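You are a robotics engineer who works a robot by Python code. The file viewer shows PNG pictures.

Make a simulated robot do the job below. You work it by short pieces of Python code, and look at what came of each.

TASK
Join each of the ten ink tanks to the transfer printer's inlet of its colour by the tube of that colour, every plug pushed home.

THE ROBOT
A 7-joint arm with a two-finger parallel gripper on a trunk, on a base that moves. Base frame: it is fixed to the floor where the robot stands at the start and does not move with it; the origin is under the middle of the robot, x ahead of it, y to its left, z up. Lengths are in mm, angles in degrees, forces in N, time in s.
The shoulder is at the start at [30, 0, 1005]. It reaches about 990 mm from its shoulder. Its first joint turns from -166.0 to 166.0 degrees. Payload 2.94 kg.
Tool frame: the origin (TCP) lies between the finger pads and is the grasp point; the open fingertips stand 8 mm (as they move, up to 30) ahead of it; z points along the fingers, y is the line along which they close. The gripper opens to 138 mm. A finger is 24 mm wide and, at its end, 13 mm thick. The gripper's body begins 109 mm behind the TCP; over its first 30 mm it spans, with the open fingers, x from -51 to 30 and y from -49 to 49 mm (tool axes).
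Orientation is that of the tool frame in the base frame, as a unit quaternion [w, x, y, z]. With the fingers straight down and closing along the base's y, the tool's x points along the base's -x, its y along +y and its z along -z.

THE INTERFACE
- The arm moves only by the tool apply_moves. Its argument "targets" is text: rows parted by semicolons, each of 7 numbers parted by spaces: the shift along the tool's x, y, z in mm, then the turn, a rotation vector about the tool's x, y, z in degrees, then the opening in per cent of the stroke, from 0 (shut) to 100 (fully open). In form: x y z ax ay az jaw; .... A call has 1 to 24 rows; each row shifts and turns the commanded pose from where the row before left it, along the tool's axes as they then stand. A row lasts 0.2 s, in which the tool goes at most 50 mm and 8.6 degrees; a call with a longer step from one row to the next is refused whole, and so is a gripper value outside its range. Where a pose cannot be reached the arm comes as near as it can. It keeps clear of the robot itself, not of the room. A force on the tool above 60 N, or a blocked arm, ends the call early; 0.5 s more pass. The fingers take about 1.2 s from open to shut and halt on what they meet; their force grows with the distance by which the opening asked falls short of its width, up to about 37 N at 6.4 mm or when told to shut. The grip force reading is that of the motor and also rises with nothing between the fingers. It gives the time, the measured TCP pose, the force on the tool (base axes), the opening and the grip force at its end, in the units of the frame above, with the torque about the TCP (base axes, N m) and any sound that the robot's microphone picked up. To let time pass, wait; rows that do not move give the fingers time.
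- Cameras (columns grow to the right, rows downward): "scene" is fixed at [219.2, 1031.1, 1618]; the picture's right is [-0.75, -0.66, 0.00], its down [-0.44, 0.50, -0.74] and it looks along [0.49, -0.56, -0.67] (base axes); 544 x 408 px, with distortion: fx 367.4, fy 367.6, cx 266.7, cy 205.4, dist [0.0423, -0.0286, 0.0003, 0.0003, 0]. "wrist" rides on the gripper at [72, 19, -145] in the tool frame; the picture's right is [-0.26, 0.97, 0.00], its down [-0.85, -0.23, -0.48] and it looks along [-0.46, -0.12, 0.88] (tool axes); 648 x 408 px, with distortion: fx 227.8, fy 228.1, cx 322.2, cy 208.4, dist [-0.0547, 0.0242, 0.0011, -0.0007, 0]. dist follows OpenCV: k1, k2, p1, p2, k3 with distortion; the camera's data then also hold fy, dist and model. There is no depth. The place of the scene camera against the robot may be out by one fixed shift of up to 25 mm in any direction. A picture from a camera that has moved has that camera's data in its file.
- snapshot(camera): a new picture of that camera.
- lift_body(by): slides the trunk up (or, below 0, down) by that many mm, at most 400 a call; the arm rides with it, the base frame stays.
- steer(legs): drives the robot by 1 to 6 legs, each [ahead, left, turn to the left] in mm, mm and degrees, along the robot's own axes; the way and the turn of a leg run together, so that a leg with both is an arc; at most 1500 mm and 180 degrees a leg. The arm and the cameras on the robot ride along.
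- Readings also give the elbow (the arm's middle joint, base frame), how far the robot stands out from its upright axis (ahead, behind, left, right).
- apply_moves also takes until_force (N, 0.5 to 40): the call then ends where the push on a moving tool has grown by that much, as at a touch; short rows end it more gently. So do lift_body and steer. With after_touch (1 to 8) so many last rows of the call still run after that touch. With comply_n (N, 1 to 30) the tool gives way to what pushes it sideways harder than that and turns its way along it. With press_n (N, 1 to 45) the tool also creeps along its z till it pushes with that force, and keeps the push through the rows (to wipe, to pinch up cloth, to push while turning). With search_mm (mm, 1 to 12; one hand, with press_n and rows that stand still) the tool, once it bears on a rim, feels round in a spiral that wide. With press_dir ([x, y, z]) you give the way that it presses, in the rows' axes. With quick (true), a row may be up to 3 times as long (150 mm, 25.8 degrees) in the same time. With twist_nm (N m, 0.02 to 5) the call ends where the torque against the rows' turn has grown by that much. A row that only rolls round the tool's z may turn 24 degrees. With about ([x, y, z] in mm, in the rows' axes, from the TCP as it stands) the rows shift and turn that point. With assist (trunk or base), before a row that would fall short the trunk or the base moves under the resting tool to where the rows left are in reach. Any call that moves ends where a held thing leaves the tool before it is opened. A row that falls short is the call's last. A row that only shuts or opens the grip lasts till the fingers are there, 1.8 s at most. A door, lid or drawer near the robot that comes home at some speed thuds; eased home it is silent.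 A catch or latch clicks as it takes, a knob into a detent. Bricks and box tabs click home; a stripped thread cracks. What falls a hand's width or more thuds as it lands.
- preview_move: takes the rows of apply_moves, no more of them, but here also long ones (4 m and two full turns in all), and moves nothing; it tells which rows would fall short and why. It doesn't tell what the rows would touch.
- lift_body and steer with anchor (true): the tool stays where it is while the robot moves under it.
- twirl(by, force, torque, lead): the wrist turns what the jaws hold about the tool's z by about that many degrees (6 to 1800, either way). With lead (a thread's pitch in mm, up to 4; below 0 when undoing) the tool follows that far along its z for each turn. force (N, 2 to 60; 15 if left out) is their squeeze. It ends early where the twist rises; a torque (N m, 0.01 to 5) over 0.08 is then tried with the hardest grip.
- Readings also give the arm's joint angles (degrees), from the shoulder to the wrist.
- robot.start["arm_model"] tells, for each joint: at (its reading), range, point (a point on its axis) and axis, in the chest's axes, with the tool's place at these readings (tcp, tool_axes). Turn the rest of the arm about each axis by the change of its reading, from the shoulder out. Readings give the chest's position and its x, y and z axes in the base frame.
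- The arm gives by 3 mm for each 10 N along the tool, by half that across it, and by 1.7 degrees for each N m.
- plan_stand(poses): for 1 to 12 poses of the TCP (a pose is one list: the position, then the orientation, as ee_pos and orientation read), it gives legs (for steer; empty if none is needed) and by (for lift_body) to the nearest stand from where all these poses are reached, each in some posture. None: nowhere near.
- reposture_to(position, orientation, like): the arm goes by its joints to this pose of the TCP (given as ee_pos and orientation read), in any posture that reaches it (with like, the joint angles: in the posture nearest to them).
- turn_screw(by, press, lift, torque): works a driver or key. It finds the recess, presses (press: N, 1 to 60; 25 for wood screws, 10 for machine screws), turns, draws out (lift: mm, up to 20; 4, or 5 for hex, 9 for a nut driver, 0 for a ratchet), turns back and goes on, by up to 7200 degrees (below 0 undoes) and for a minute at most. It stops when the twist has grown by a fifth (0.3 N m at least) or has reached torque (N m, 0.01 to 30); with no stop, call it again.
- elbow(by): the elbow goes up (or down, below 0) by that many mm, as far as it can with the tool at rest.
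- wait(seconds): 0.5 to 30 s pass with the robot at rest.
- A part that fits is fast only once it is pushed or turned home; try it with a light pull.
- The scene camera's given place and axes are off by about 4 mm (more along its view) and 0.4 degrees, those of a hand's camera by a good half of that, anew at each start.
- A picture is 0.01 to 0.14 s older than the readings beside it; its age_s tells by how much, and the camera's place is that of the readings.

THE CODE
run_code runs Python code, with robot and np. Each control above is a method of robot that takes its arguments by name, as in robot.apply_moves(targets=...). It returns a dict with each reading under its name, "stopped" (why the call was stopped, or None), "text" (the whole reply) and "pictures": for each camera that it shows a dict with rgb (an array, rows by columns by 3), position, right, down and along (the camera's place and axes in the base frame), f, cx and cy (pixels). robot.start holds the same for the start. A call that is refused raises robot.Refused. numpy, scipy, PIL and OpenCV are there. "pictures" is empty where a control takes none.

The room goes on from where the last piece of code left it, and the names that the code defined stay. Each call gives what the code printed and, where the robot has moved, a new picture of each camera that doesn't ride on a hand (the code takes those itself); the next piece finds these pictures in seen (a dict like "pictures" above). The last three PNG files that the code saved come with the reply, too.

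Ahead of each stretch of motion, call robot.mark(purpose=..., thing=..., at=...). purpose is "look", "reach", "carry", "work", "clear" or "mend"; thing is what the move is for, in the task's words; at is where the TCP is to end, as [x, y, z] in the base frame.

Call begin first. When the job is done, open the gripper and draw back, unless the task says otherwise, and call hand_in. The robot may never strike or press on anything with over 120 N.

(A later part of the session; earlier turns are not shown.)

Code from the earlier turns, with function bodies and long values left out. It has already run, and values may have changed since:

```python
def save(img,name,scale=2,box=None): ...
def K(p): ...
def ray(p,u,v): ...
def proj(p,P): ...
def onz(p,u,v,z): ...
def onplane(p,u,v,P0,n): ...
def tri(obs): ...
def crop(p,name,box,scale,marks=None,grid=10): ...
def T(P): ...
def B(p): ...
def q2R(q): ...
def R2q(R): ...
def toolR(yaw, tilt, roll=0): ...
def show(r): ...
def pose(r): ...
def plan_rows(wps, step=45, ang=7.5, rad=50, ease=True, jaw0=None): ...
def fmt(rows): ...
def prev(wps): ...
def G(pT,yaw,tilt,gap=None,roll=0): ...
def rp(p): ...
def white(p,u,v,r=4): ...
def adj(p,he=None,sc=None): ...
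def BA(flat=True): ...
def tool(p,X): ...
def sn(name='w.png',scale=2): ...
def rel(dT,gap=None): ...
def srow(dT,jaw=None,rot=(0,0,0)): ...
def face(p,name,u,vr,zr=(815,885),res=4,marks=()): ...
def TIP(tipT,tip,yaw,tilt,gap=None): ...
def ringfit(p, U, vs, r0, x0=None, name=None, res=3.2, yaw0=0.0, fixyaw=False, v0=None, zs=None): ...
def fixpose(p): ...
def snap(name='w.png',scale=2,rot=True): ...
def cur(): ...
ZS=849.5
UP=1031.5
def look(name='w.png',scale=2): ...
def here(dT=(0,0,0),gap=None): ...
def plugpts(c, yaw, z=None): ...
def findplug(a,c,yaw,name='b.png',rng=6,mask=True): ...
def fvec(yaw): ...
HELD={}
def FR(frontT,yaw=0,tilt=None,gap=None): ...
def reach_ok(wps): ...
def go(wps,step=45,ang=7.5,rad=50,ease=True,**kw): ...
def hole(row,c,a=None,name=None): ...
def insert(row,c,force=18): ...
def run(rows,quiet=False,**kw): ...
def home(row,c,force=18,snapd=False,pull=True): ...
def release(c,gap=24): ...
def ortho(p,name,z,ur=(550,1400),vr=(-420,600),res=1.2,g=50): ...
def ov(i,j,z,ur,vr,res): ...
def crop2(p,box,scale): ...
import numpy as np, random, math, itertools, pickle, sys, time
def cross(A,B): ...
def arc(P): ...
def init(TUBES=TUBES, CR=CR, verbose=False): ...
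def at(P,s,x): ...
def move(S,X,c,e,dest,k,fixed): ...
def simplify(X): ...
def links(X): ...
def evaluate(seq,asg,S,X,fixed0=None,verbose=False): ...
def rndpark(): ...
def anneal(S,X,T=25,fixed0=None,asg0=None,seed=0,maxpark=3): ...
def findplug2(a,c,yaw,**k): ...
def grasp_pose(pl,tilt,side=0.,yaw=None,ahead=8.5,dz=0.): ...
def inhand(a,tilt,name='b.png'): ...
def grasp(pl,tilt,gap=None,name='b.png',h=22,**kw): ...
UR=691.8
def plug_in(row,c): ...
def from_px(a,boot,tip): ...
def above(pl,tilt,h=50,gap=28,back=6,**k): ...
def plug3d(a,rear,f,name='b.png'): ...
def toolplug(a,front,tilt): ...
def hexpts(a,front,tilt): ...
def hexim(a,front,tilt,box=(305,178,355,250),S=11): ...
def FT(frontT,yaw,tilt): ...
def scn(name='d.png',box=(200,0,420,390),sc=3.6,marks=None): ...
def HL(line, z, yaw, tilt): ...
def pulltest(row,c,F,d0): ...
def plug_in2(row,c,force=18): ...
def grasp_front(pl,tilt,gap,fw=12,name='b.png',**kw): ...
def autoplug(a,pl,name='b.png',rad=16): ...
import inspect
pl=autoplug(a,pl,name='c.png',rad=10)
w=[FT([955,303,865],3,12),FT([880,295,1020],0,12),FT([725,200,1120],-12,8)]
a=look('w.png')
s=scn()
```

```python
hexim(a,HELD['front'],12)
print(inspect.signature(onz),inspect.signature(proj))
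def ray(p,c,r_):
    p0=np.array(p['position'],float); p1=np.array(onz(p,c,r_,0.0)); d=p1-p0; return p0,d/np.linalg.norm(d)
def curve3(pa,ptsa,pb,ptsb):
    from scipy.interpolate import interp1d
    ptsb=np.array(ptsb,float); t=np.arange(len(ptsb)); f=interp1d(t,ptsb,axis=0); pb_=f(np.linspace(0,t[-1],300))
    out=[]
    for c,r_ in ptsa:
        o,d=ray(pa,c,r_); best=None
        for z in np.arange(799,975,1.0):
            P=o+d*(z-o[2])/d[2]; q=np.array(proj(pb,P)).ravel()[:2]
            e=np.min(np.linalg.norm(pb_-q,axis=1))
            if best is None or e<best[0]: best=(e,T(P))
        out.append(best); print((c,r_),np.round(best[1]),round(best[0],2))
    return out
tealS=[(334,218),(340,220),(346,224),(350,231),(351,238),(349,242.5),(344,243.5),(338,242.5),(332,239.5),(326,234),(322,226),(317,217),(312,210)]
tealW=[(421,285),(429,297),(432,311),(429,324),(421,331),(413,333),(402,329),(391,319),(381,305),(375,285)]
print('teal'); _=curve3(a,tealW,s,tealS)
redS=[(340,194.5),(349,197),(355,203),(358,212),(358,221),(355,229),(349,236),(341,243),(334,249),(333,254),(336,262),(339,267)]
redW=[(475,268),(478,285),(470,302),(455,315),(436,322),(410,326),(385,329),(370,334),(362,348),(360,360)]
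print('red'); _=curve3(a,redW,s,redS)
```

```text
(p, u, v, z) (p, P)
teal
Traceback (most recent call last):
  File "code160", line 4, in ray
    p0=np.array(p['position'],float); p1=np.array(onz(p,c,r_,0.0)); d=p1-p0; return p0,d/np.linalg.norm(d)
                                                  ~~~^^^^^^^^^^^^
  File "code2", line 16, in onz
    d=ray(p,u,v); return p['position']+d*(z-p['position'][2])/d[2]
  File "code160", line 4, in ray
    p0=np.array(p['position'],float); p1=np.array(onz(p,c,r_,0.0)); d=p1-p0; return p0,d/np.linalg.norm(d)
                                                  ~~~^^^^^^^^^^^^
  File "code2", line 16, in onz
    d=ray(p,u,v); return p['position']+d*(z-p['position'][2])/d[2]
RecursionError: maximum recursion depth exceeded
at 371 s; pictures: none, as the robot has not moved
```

```python
import cv2
def ray(p,u,v):
    K=np.array([[p['f'],0,p['cx']],[0,p.get('fy',p['f']),p['cy']],[0,0,1.]])
    x,y=cv2.undistortPointsIter(np.array([[[u,v]]],float),K,np.array(p['dist'],float),None,None,(cv2.TERM_CRITERIA_COUNT|cv2.TERM_CRITERIA_EPS,50,1e-9)).ravel()
    d=np.array(p['right'])*x+np.array(p['down'])*y+np.array(p['along'])
    return d/np.linalg.norm(d)
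for pp in (a,s):
    for q in ((100,300),(400,350),(320,200)):
        print(q,proj(pp,onz(pp,*q,800)))
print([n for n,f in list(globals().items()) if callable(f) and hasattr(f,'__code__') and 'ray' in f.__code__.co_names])
def curve3(pa,ptsa,pb,ptsb):
    from scipy.interpolate import interp1d
    ptsb=np.array(ptsb,float); t=np.arange(len(ptsb)); f=interp1d(t,ptsb,axis=0); pb_=f(np.linspace(0,t[-1],300))
    out=[]
    for c,r_ in ptsa:
        best=None
        for z in np.arange(799,975,1.0):
            P=onz(pa,c,r_,z); q=np.array(proj(pb,P)).ravel()[:2]
            e=np.min(np.linalg.norm(pb_-q,axis=1))
            if best is None or e<best[0]: best=(e,T(P))
        out.append(best); print((c,r_),np.round(best[1]),round(best[0],2))
    return out
print('teal'); _=curve3(a,tealW,s,tealS)
redS=[(340,194.5),(349,197),(355,203),(358,212),(358,221),(355,229),(349,236),(341,243),(334,249),(333,254),(336,262),(339,267)]
redW=[(475,268),(478,285),(470,302),(455,315),(436,322),(410,326),(385,329),(370,334),(362,348),(360,360)]
print('red'); _=curve3(a,redW,s,redS)
crop(a,'c.png',(300,175,360,260),10)
```

```text
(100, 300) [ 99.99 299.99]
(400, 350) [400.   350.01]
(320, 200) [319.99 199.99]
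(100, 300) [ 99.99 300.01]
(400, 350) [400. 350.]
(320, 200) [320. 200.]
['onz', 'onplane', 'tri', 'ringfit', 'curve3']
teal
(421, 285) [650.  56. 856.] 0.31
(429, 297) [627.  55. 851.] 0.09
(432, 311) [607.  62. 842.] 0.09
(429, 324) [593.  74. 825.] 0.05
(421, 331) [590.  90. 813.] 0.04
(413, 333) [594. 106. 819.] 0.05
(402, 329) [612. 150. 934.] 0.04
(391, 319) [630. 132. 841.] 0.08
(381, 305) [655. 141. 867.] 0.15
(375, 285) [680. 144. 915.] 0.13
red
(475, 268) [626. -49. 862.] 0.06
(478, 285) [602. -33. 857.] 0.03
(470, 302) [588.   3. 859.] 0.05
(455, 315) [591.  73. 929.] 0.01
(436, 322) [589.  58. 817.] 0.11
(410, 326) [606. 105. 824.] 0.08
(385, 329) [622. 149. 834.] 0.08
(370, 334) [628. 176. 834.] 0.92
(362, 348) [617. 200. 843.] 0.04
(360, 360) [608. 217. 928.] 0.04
at 371 s; pictures: c.png
```

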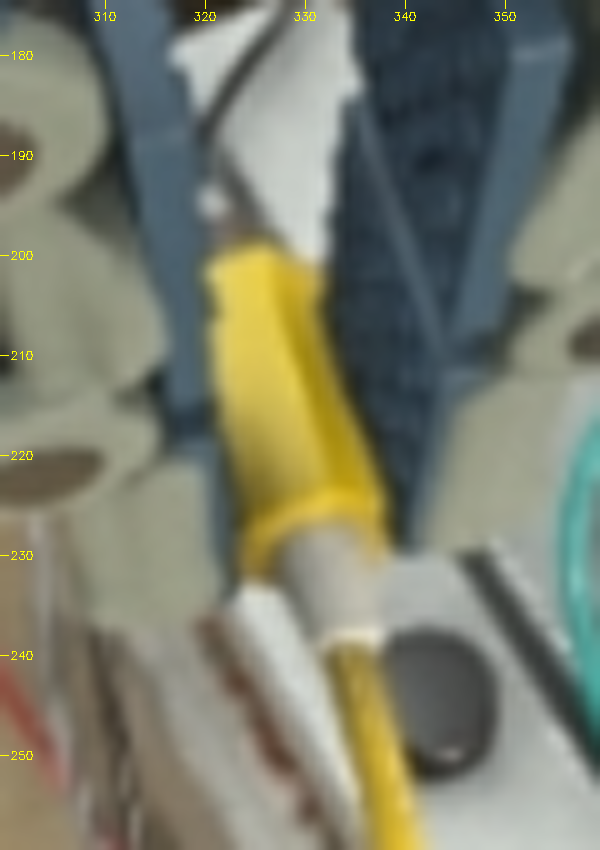

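```python
w=[FT([720,60,1105],-28,12),FT([698,-95,1010],-42,12),FT([668,-165,920],-35,12),FR([UR-27,-150,888],-8),FR([UR-22,-146,874],0)]
r=go(w,rad=40)
a=look('w.png')
_=hole('R','yellow',a)
hexim(a,HELD['front'],12)
s=scn(); crop(s,'s.png',(290,150,390,310),7)
```

```text
t 375.7 stop None TCP(T) [ 644.34 -146.22  904.6 ] F(T) [-0.13 -0.06 -0.6 ] tq [0.02, 0.02, -0.03] gap 13.5 ff 37.3
  joints [-2.7, 13.5, -32.9, 136.1, 31.3, 25.1, -55.6] elbow [ 414.66  -12.11 1446.8 ] chest [ 272.68    1.67 1100.5 ] base [252.4, 103.0, 22.7] out [396.0, 283.0, 283.0, 283.0]
ringfit [-0.1  -0.33 -0.1   0.13 15.78  0.36] sd [0.47 0.17 0.58 0.09 0.04 0.12] n 222 mad 0.18026784420713418
hole T [ 691.7  -146.03  849.4 ] in tool [-33.47  -0.76  63.34] to go [ 22.48   1.11 -26.15]
at 376 s; pictures: scene, w.png, d.png, s.png
```

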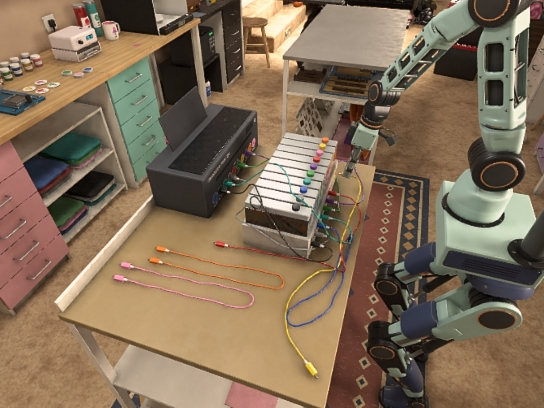

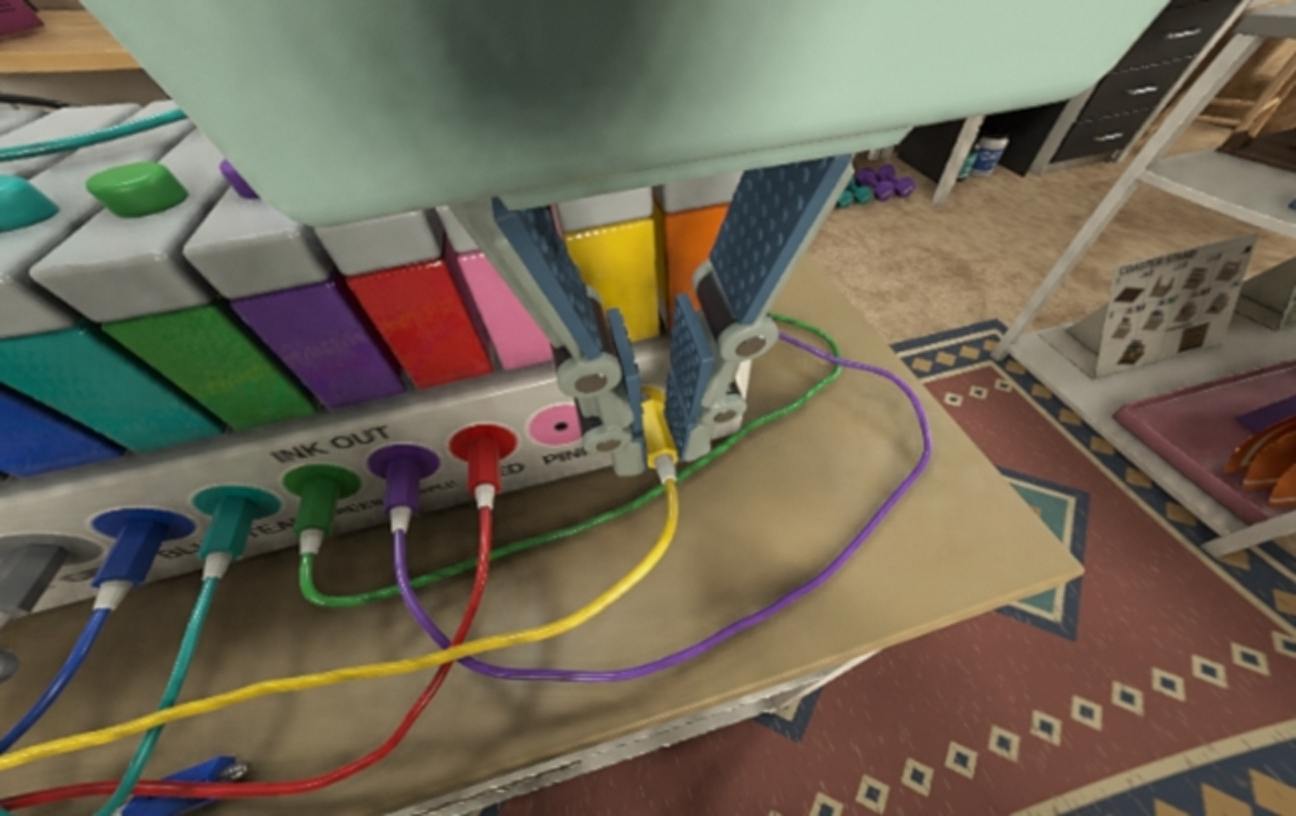

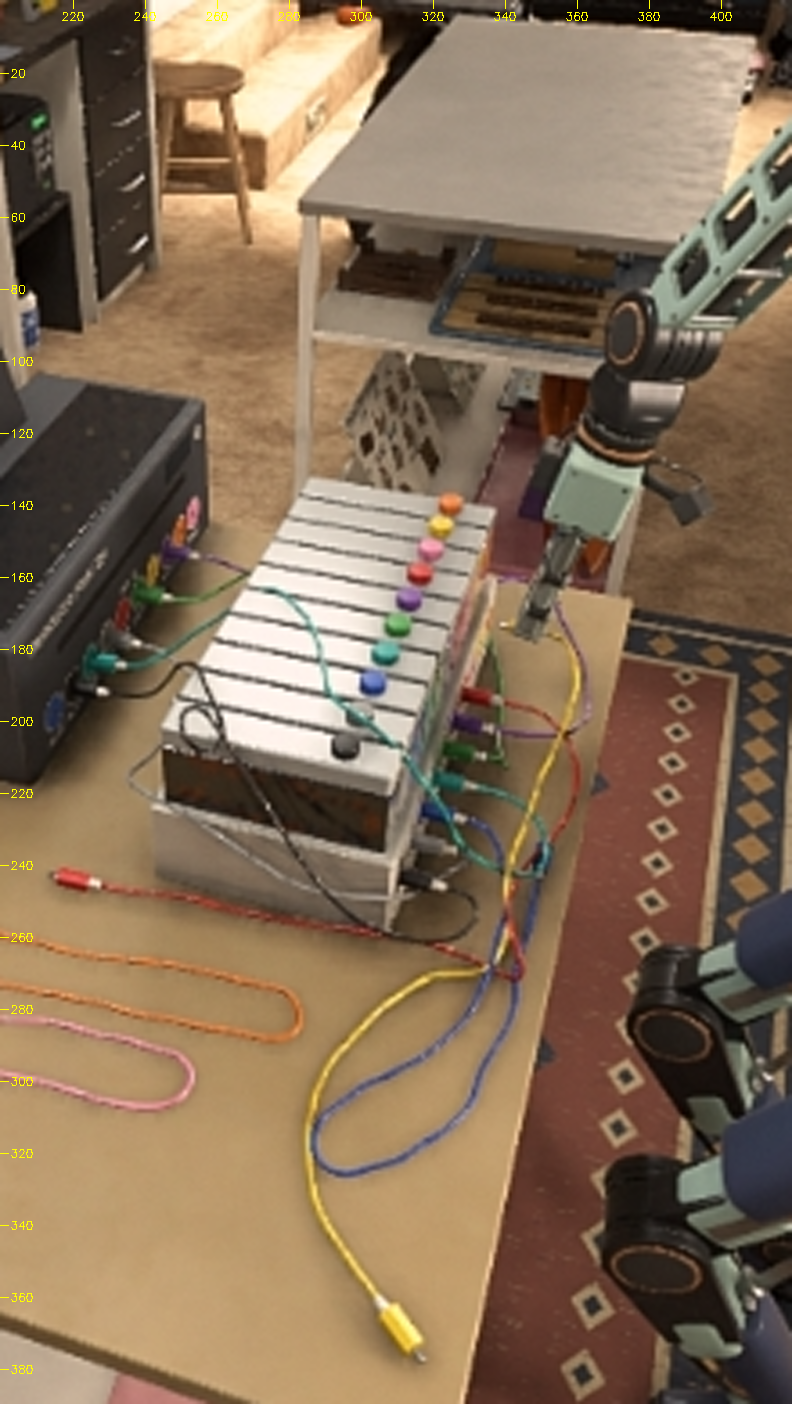

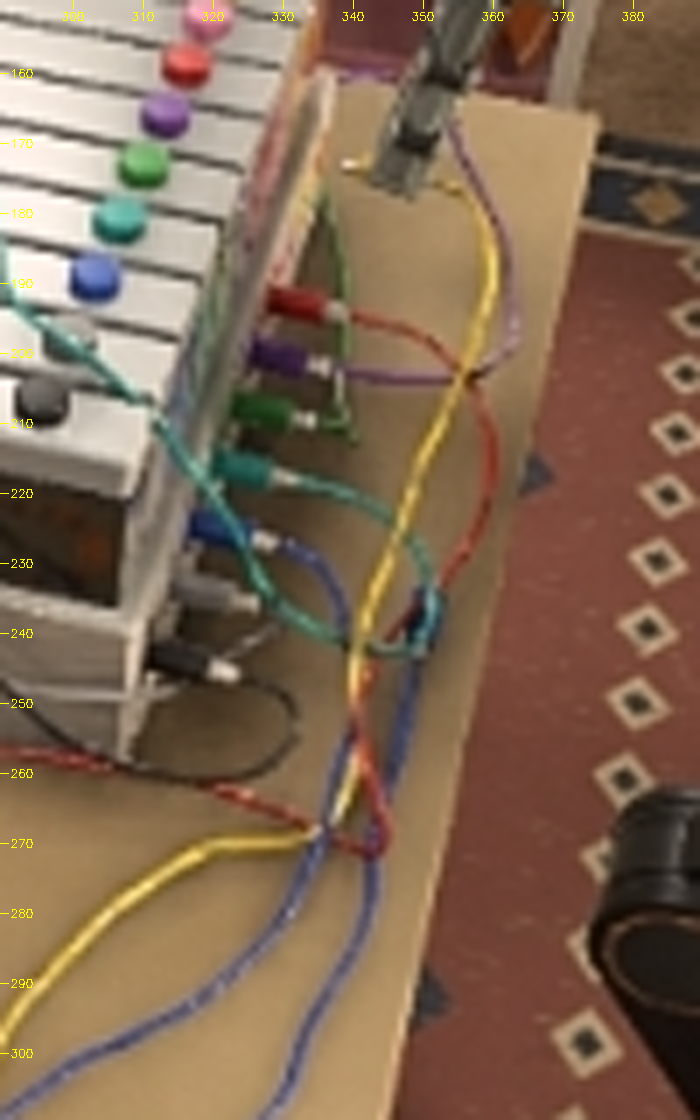

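```python
r=go([FR([UR-15,-145.5,ZS+0.5],0)])
robot.mark(purpose='work',thing='yellow tube plug into the yellow tank',at=list(B([UR-24,-146,879])))
r=plug_in2('R','yellow')
a=look('w.png')
```

```text
t 376.9 stop None TCP(T) [ 651.83 -144.5   878.  ] F(T) [-0.07  0.89  0.5 ] tq [0.02, -0.06, -0.02] gap 13.5 ff 36.7
  joints [2.0, 18.2, -27.4, 135.8, 39.2, 21.7, -62.9] elbow [ 442.29  -16.05 1432.4 ] chest [ 273.11    1.39 1101.2 ] base [252.3, 103.0, 22.7] out [403.0, 283.0, 283.0, 283.0]
ringfit [-0.33  1.07 -0.3   0.12 15.86  0.29] sd [0.41 0.14 0.45 0.09 0.04 0.1 ] n 210 mad 0.13547381808201475
hole T [ 691.47 -144.63  849.2 ] in tool [-31.73  -2.46  36.5 ] to go [15.25 -0.4  -0.23]
F [-2.63  0.96  0.8 ] None
ringfit [-0.25  0.25  0.59  0.11 15.9   0.08] sd [0.38 0.14 0.45 0.08 0.03 0.1 ] n 195 mad 0.11918570671549666
hole T [ 691.55 -145.45  850.09] in tool [-23.46  -2.65  33.29] to go [ 6.5  -0.61  1.18]
  >> ['heard: snap']
F [-12.81   0.86   0.8 ] snap True
ringfit [-0.32 -1.21  1.16  0.17 15.89  0.29] sd [0.44 0.16 0.56 0.1  0.03 0.13] n 193 mad 0.12570307428903682
hole T [ 691.48 -146.91  850.66] in tool [-16.22  -2.66  32.24] to go [-0.81 -0.67  0.73]
pull 6.624027759751382 [-1.41  1.93 -1.71]
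pull more 2.6461073502399177 [ 3.31  2.05 -1.24]
ringfit [ 0.18 -0.59  0.1   0.13 15.9   0.25] sd [0.43 0.15 0.53 0.1  0.03 0.12] n 193 mad 0.11102113280487913
hole T [ 691.98 -146.29  849.6 ] in tool [-15.9   -2.58  32.71] to go [-1.03 -0.59  0.19]
HELD
at 382 s; pictures: scene, w.png
```

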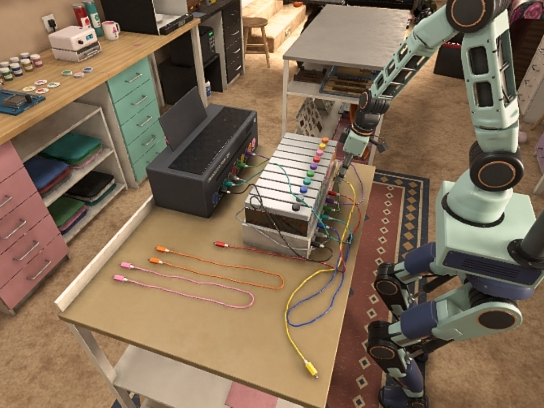

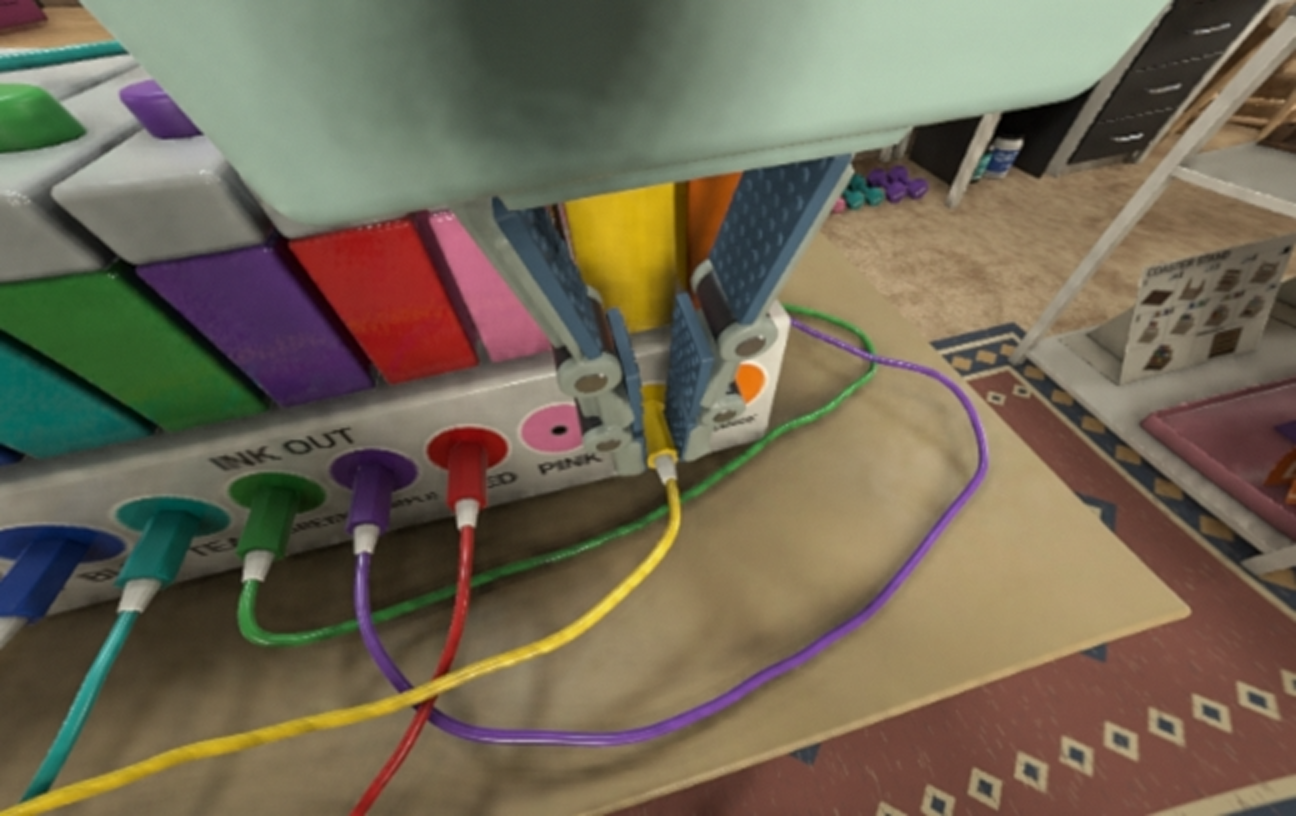

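```python
release('yellow')
robot.mark(purpose='reach',thing='blue tube, loose plug',at=list(B([593,75,832])))
w=[here((-6,0,55),24),G([630,-50,950],-35,12,23),G([590,105,925],-90,12,22)]
r=go(w,rad=50)
a=look('w.png')
s=scn(); crop(s,'s.png',(300,190,380,300),9)
crop(a,'c.png',(250,180,430,408),5)
```

```text
t 386.2 stop None TCP(T) [588.55 108.1  951.9 ] F(T) [-0.11 -0.28  0.  ] tq [0.01, -0.05, -0.01] gap 22.6 ff 0.0
  joints [-40.4, 6.1, -11.8, 132.3, -12.2, 48.5, 128.0] elbow [ 364.3    43.71 1457.8 ] chest [ 273.33    1.41 1101.5 ] base [252.4, 103.0, 22.7] out [372.0, 283.0, 283.0, 283.0]
at 386 s; pictures: scene, d.png, s.png, c.png
```

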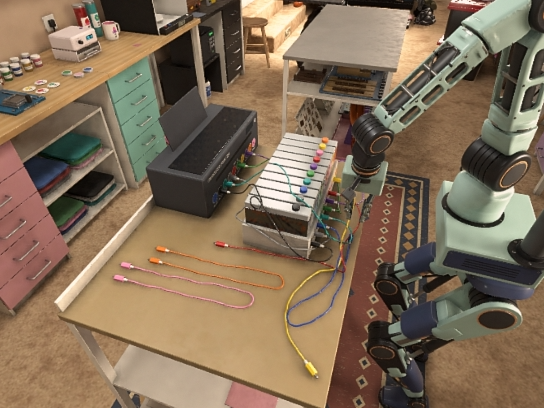

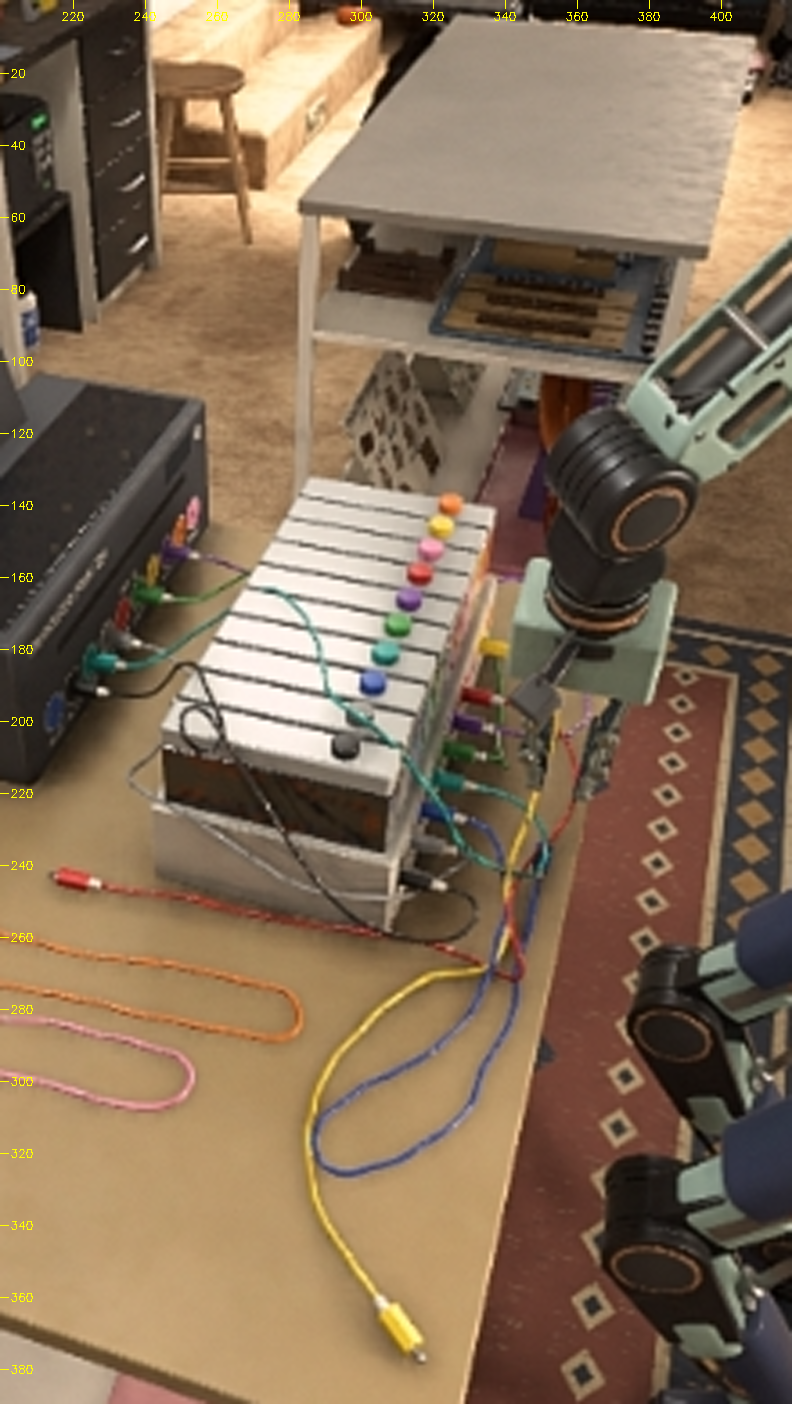

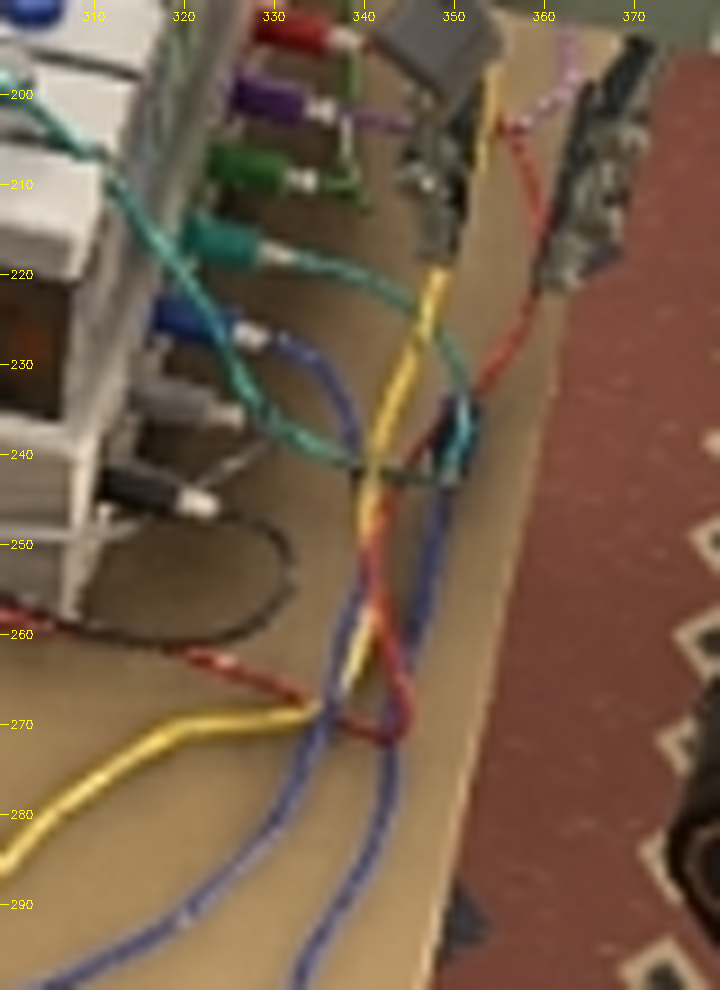

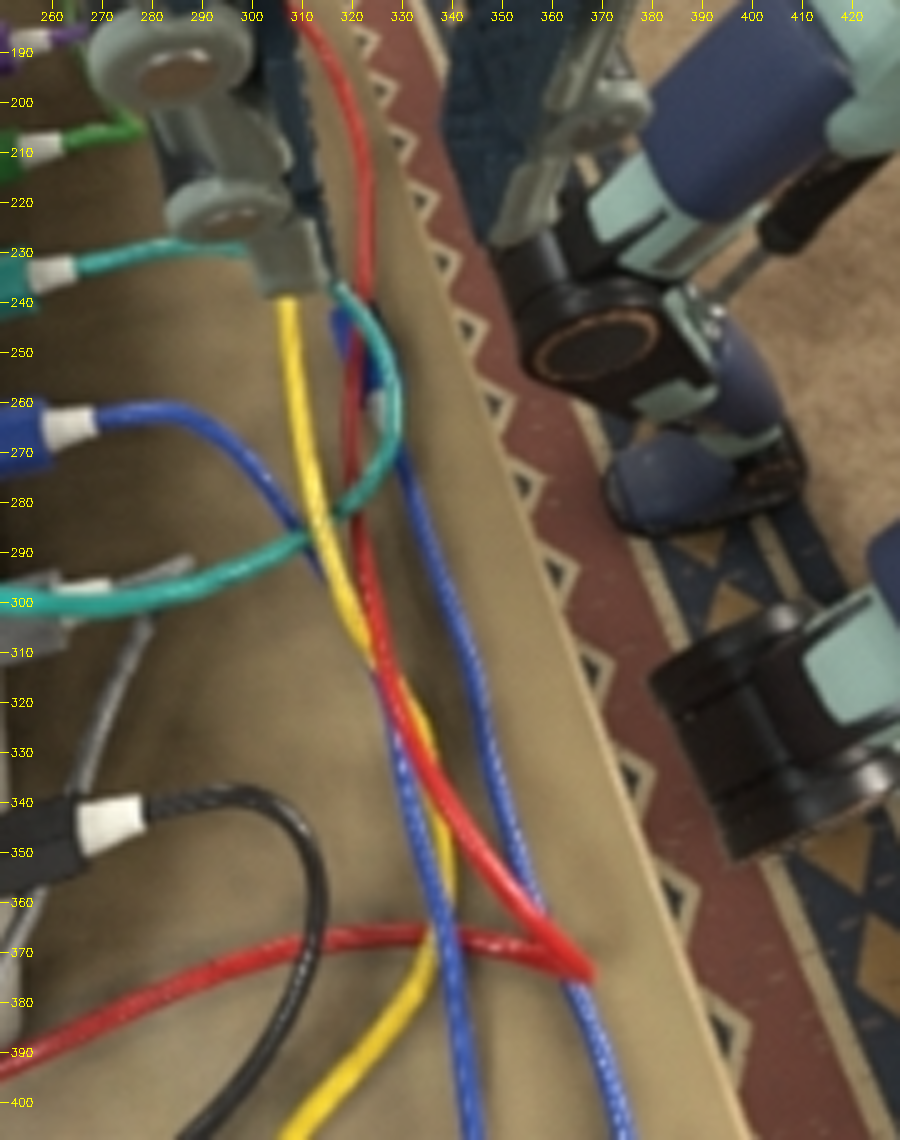

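```python
crop(a,'c.png',(300,225,350,295),14)
print('boot',T(onz(a,325.5,261,807)),'front',T(onz(a,320,243,810)))
print('B1',[np.round(T(onz(a,*q,801.5))) for q in ((330,272),(335,287),(344,312),(349,340),(358,364),(370,394))])
print('edge',[np.round(T(onz(a,*q,799))) for q in ((333,230),(352,272),(378,345))])
tealS=[(334,218),(340,220),(346,224),(350,230),(351.3,236),(350,241),(347,243),(341,242),(334,239),(327,234),(322,226),(317,217),(312,210)]
print('teal'); _=curve3(a,[(290,229),(317,237),(325,246),(328.5,258),(327,272),(320,281),(308,288),(290,296),(270,300)],s,tealS)
redS=[(340,194.5),(349,197),(356,203),(359,212),(359,221),(355,230),(349,237),(343,243),(341,250),(342,258),(344,266),(344.5,270)]
print('red'); _=curve3(a,[(314,188),(321,205),(322.5,225),(321.5,245),(320.5,262),(321,285),(326,312),(340,343),(367,373)],s,redS)
print(tool(a,B([593,70,807])) if False else '')
print(grasp_pose([593,80,-92],12,dz=-1.5)[0], T(grasp_pose([593,80,-92],12,dz=-1.5)[0]))
```

```text
boot [590.85  86.78 807.  ] front [591.47  61.33 810.  ]
B1 [array([589., 100., 802.]), array([588., 120., 802.]), array([586., 150., 802.]), array([590., 178., 802.]), array([588., 200., 802.]), array([585., 225., 802.])]
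edge [array([568.,  40., 799.]), array([562., 107., 799.]), array([562., 190., 799.])]
teal
(290, 229) [624.  54. 848.] 0.12
(317, 237) [593.  45. 800.] 0.12
(325, 246) [586.  69. 813.] 0.89
(328.5, 258) [590. 107. 856.] 0.02
(327, 272) [594. 107. 822.] 0.05
(320, 281) [606. 160. 941.] 0.05
(308, 288) [614. 166. 951.] 0.02
(290, 296) [637. 133. 851.] 0.08
(270, 300) [633. 170. 962.] 0.08
red
(314, 188) [584.  23. 876.] 0.03
(321, 205) [577.  15. 830.] 0.06
(322.5, 225) [582.  39. 817.] 0.07
(321.5, 245) [591.  69. 817.] 0.05
(320.5, 262) [598.  94. 823.] 0.1
(321, 285) [605. 126. 839.] 0.05
(326, 312) [606. 155. 845.] 0.01
(340, 343) [601. 183. 845.] 0.07
(367, 373) [595. 210. 940.] 0.03

[522.59 294.04 831.83] [594.69  76.87 831.83]
at 386 s; pictures: c.png
```

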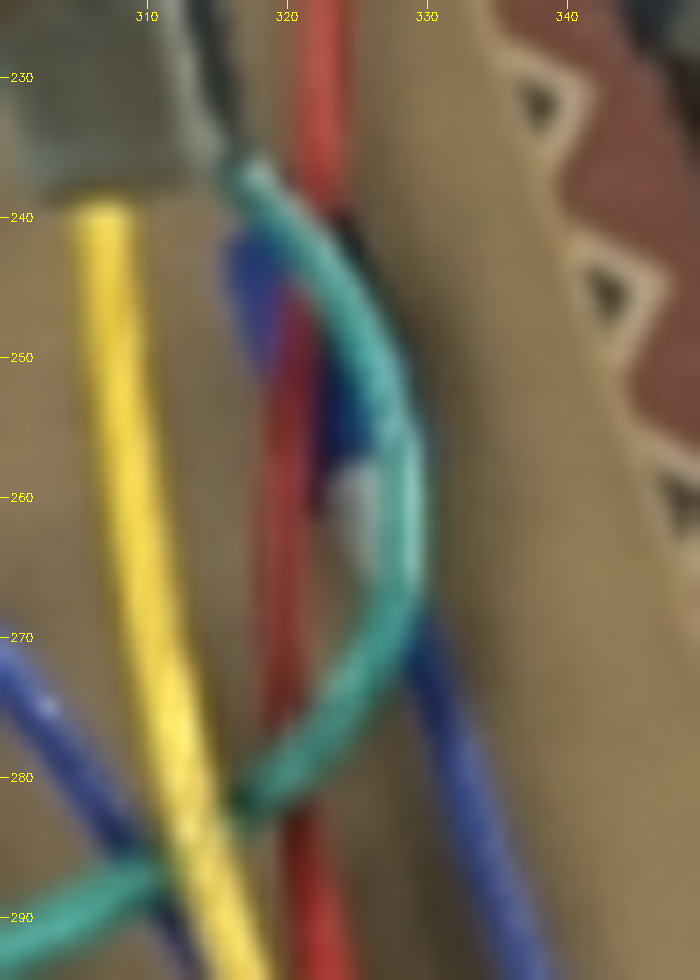

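```python
pl=np.array([591,82,-89.])
def gp(u,v,dz,gap=22):
    g=grasp_pose([u,v,-89],12,dz=dz); return (g[0],g[1],gap)
print(above(pl,12,h=10,gap=22))
w=[gp(556,104,55),gp(554,102,11),gp(592,100,11)]
r=go(w,rad=8,step=25)
a=look('w.png')
crop(a,'c.png',(260,170,390,300),8)
```

```text
(array([517.64, 301.11, 843.33]), array([[-0.38,  0.92,  0.08],
       [ 0.9 ,  0.39, -0.19],
       [-0.21,  0.  , -0.98]]), 22)
t 388.2 stop None TCP(T) [592.66  98.78 843.6 ] F(T) [-0.62 -0.72 -0.4 ] tq [0.03, 0.01, 0.01] gap 22.6 ff 0.0
  joints [-40.1, 22.9, -14.0, 136.4, -11.5, 27.4, 126.9] elbow [ 437.51  105.05 1419.6 ] chest [ 273.33    1.41 1101.1 ] base [252.4, 103.0, 22.7] out [375.0, 283.0, 283.0, 283.0]
at 388 s; pictures: scene, w.png, c.png
```

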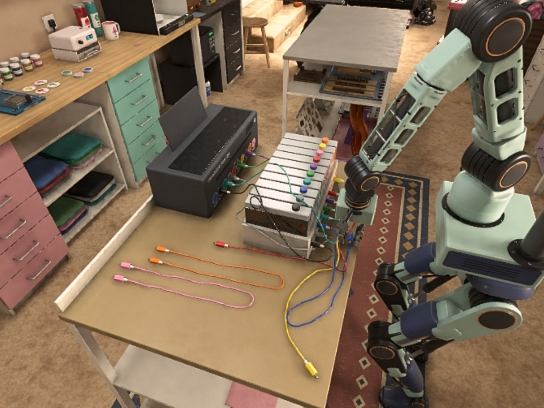

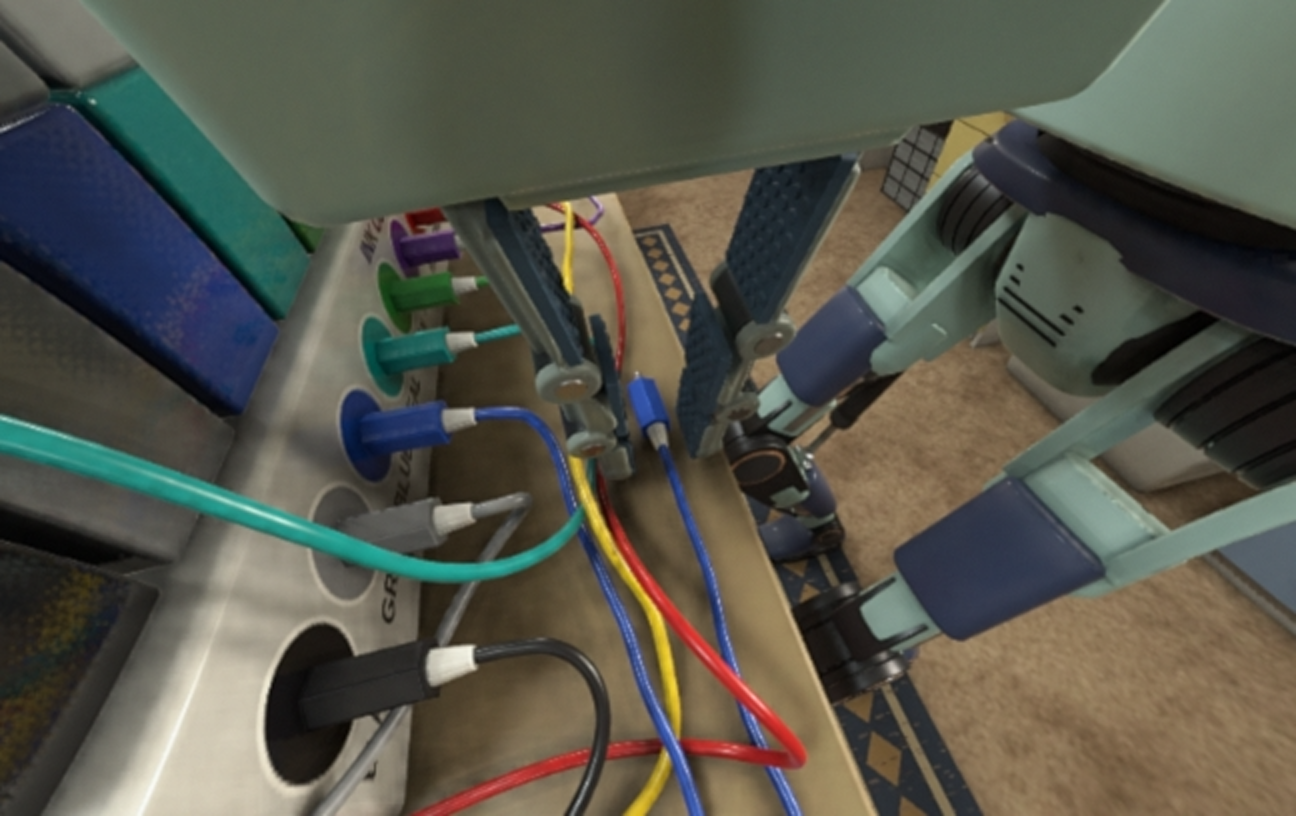

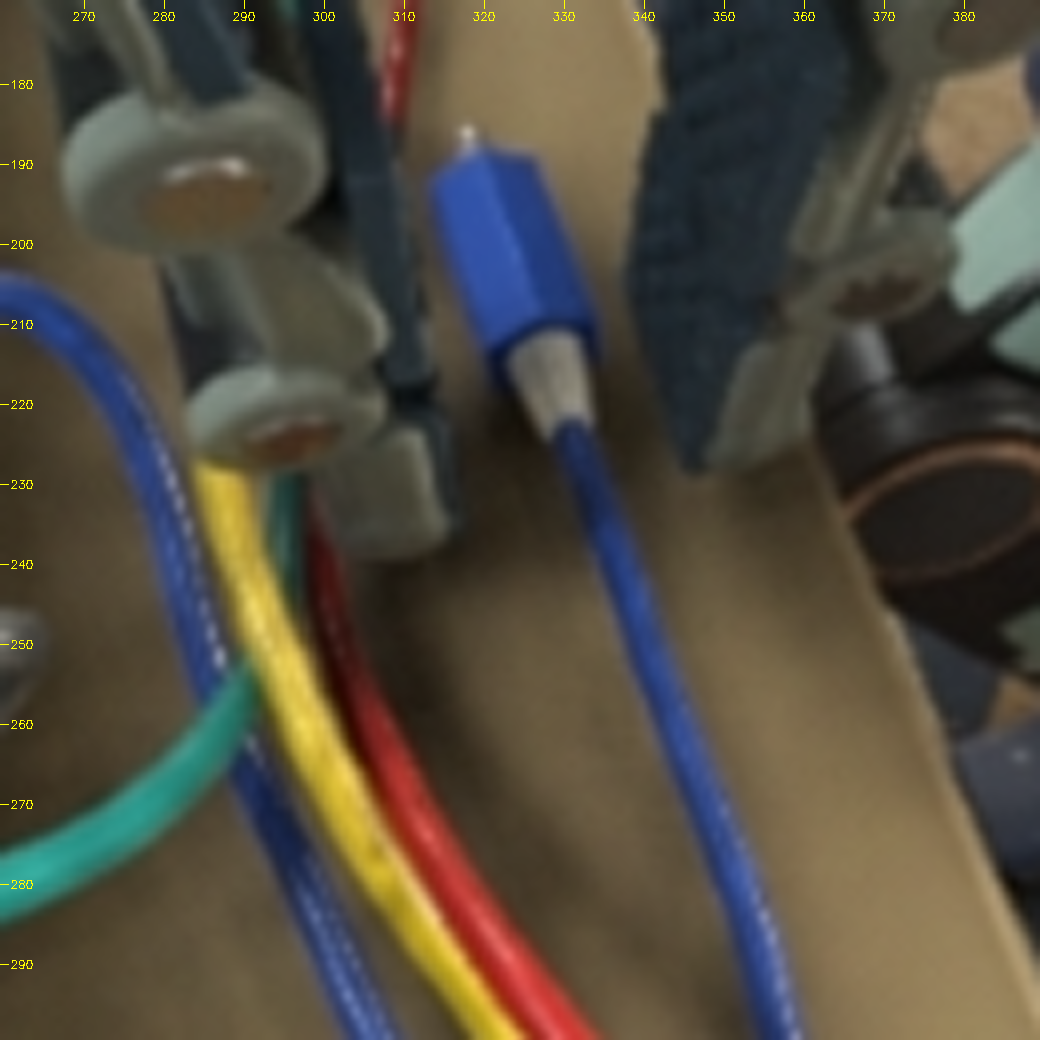

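```python
pl=autoplug(a,pl,name='c.png',rad=12); print(pl)
if abs(pl[0]-591)<5 and abs(pl[2]+89)<10:
    r=grasp(pl,12,gap=22.6,dz=-1.5,h=4)
    print(HELD)
    a=look('w.png')
```

```text
boot [591.08  87.33 807.3 ] yaw -87.0
plug rear [591.57  83.08 -88.5 ] score 3.43
[591.57  83.08 -88.5 ]
t 389.8 stop None TCP(T) [589.58  78.34 831.5 ] F(T) [0.78 0.33 1.5 ] tq [-0.02, 0.0, 0.0] gap 15.2 ff 37.0
  joints [-38.4, 23.7, -15.1, 138.6, -12.4, 23.8, 125.2] elbow [ 442.73  103.81 1419.1 ] chest [ 273.33    1.41 1101.1 ] base [252.4, 103.0, 22.7] out [370.0, 283.0, 283.0, 283.0]
grasp err [-1.67 -1.44  0.19]
plug rear [589.47  82.63 -89.51] score 2.78
front in tool [-17.17  -2.28  29.64] yaw diff -0.75
{'tilt': 12, 'front': array([-17.17,  -2.  ,  29.64])}
at 390 s; pictures: scene, c.png, b.png, w.png
```

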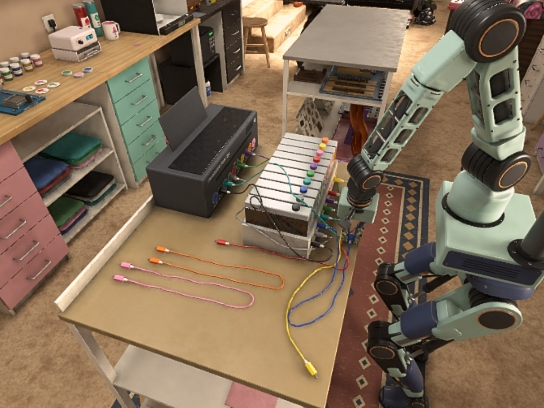

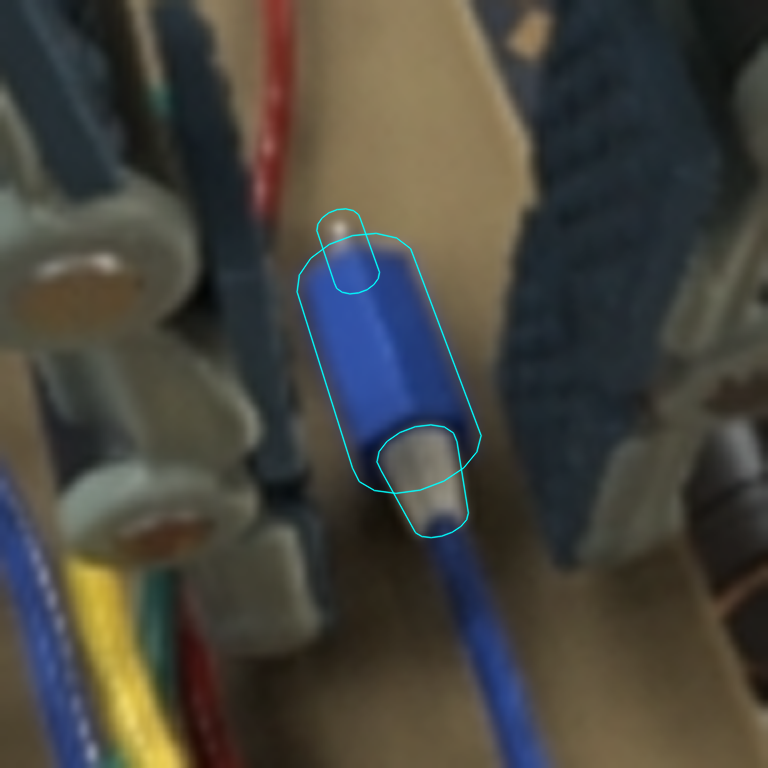

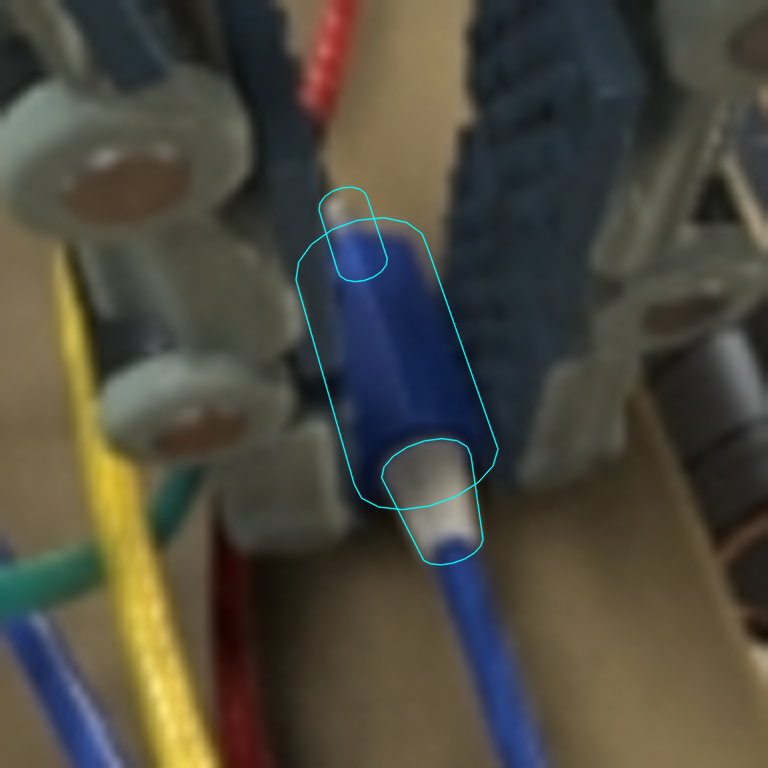

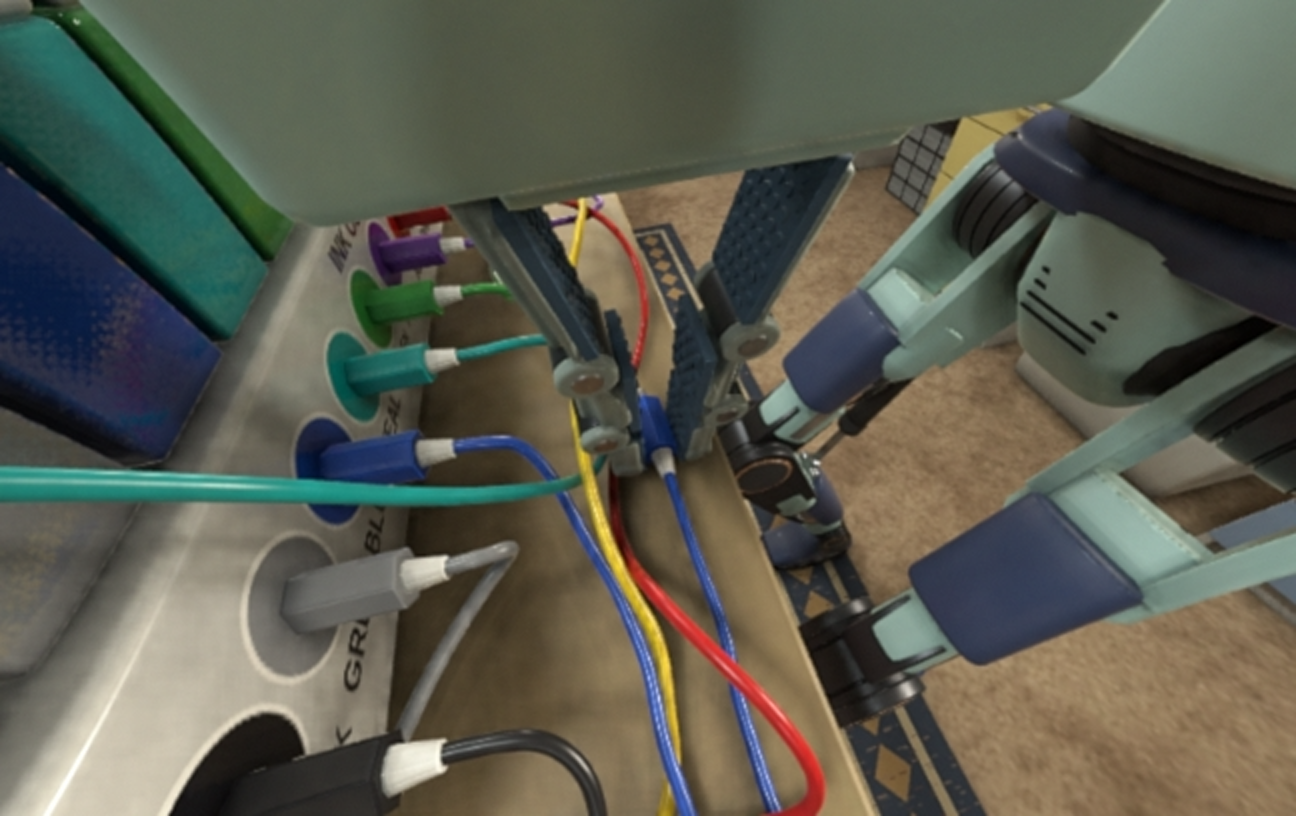

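```python
robot.mark(purpose='carry',thing='blue tube plug to the printer',at=list(B([UP-40,75,905])))
w=[FT([562,60,835],-89,12),FT([535,95,925],-82,12),FT([545,190,1080],-62,20),FT([640,250,1260],-25,30),HL([600,215],1340,0,38)]
r=go(w,rad=40)
a=look('w.png')
s=scn(); crop(s,'s.png',(270,150,390,340),6)
```

```text
Traceback (most recent call last):
  File "code168", line 3, in <module>
    r=go(w,rad=40)
  File "code31", line 10, in go
    reach_ok(wps);return run(plan_rows(wps,step,ang,rad,ease),**kw)
    ~~~~~~~~^^^^^
  File "code31", line 8, in reach_ok
    if 'every row is in reach' not in t: raise RuntimeError(t)
                                         ^^^^^^^^^^^^^^^^^^^^^
RuntimeError: would fall short: row 4 (row 4: the arm would meet the robot's body; short by 39.0 mm and 7.0 degrees; another posture of the arm reaches the last pose; with assist the robot looks for a place from which the rows are in reach)
at 390 s; pictures: scene
```

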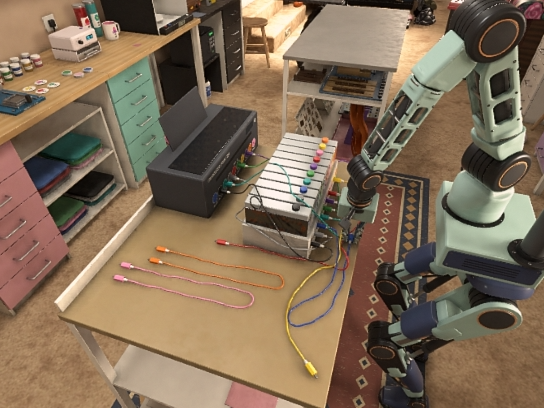

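```python
cands=[
[FT([562,60,835],-89,12),FT([540,95,925],-85,12),FT([570,190,1060],-70,12),FT([665,240,1240],-30,22),HL([610,215],1330,0,35)],
[FT([562,60,835],-89,12),FT([545,95,925],-85,12),FT([590,190,1060],-70,8),FT([690,240,1240],-30,18),HL([625,215],1330,0,30)],
]
for w in cands:
    try:
        reach_ok(w); print('ok'); break
    except Exception as e: print(e); w=None
if w:
    r=go(w,rad=40)
    a=look('w.png')
    s=scn(); crop(s,'s.png',(270,150,390,340),6)
```

```text
ok
t 395.6 stop None TCP(T) [ 624.22  218.8  1346.  ] F(T) [-0.1  -1.04  0.  ] tq [-0.02, 0.03, 0.0] gap 15.2 ff 36.4
  joints [51.5, 28.6, 136.6, 92.6, -55.7, 101.0, 74.0] elbow [ 418.58 -101.71 1428.7 ] chest [ 273.42    1.37 1101.3 ] base [252.4, 103.0, 22.7] out [380.0, 283.0, 283.0, 283.0]
at 396 s; pictures: scene, w.png, d.png, s.png
```

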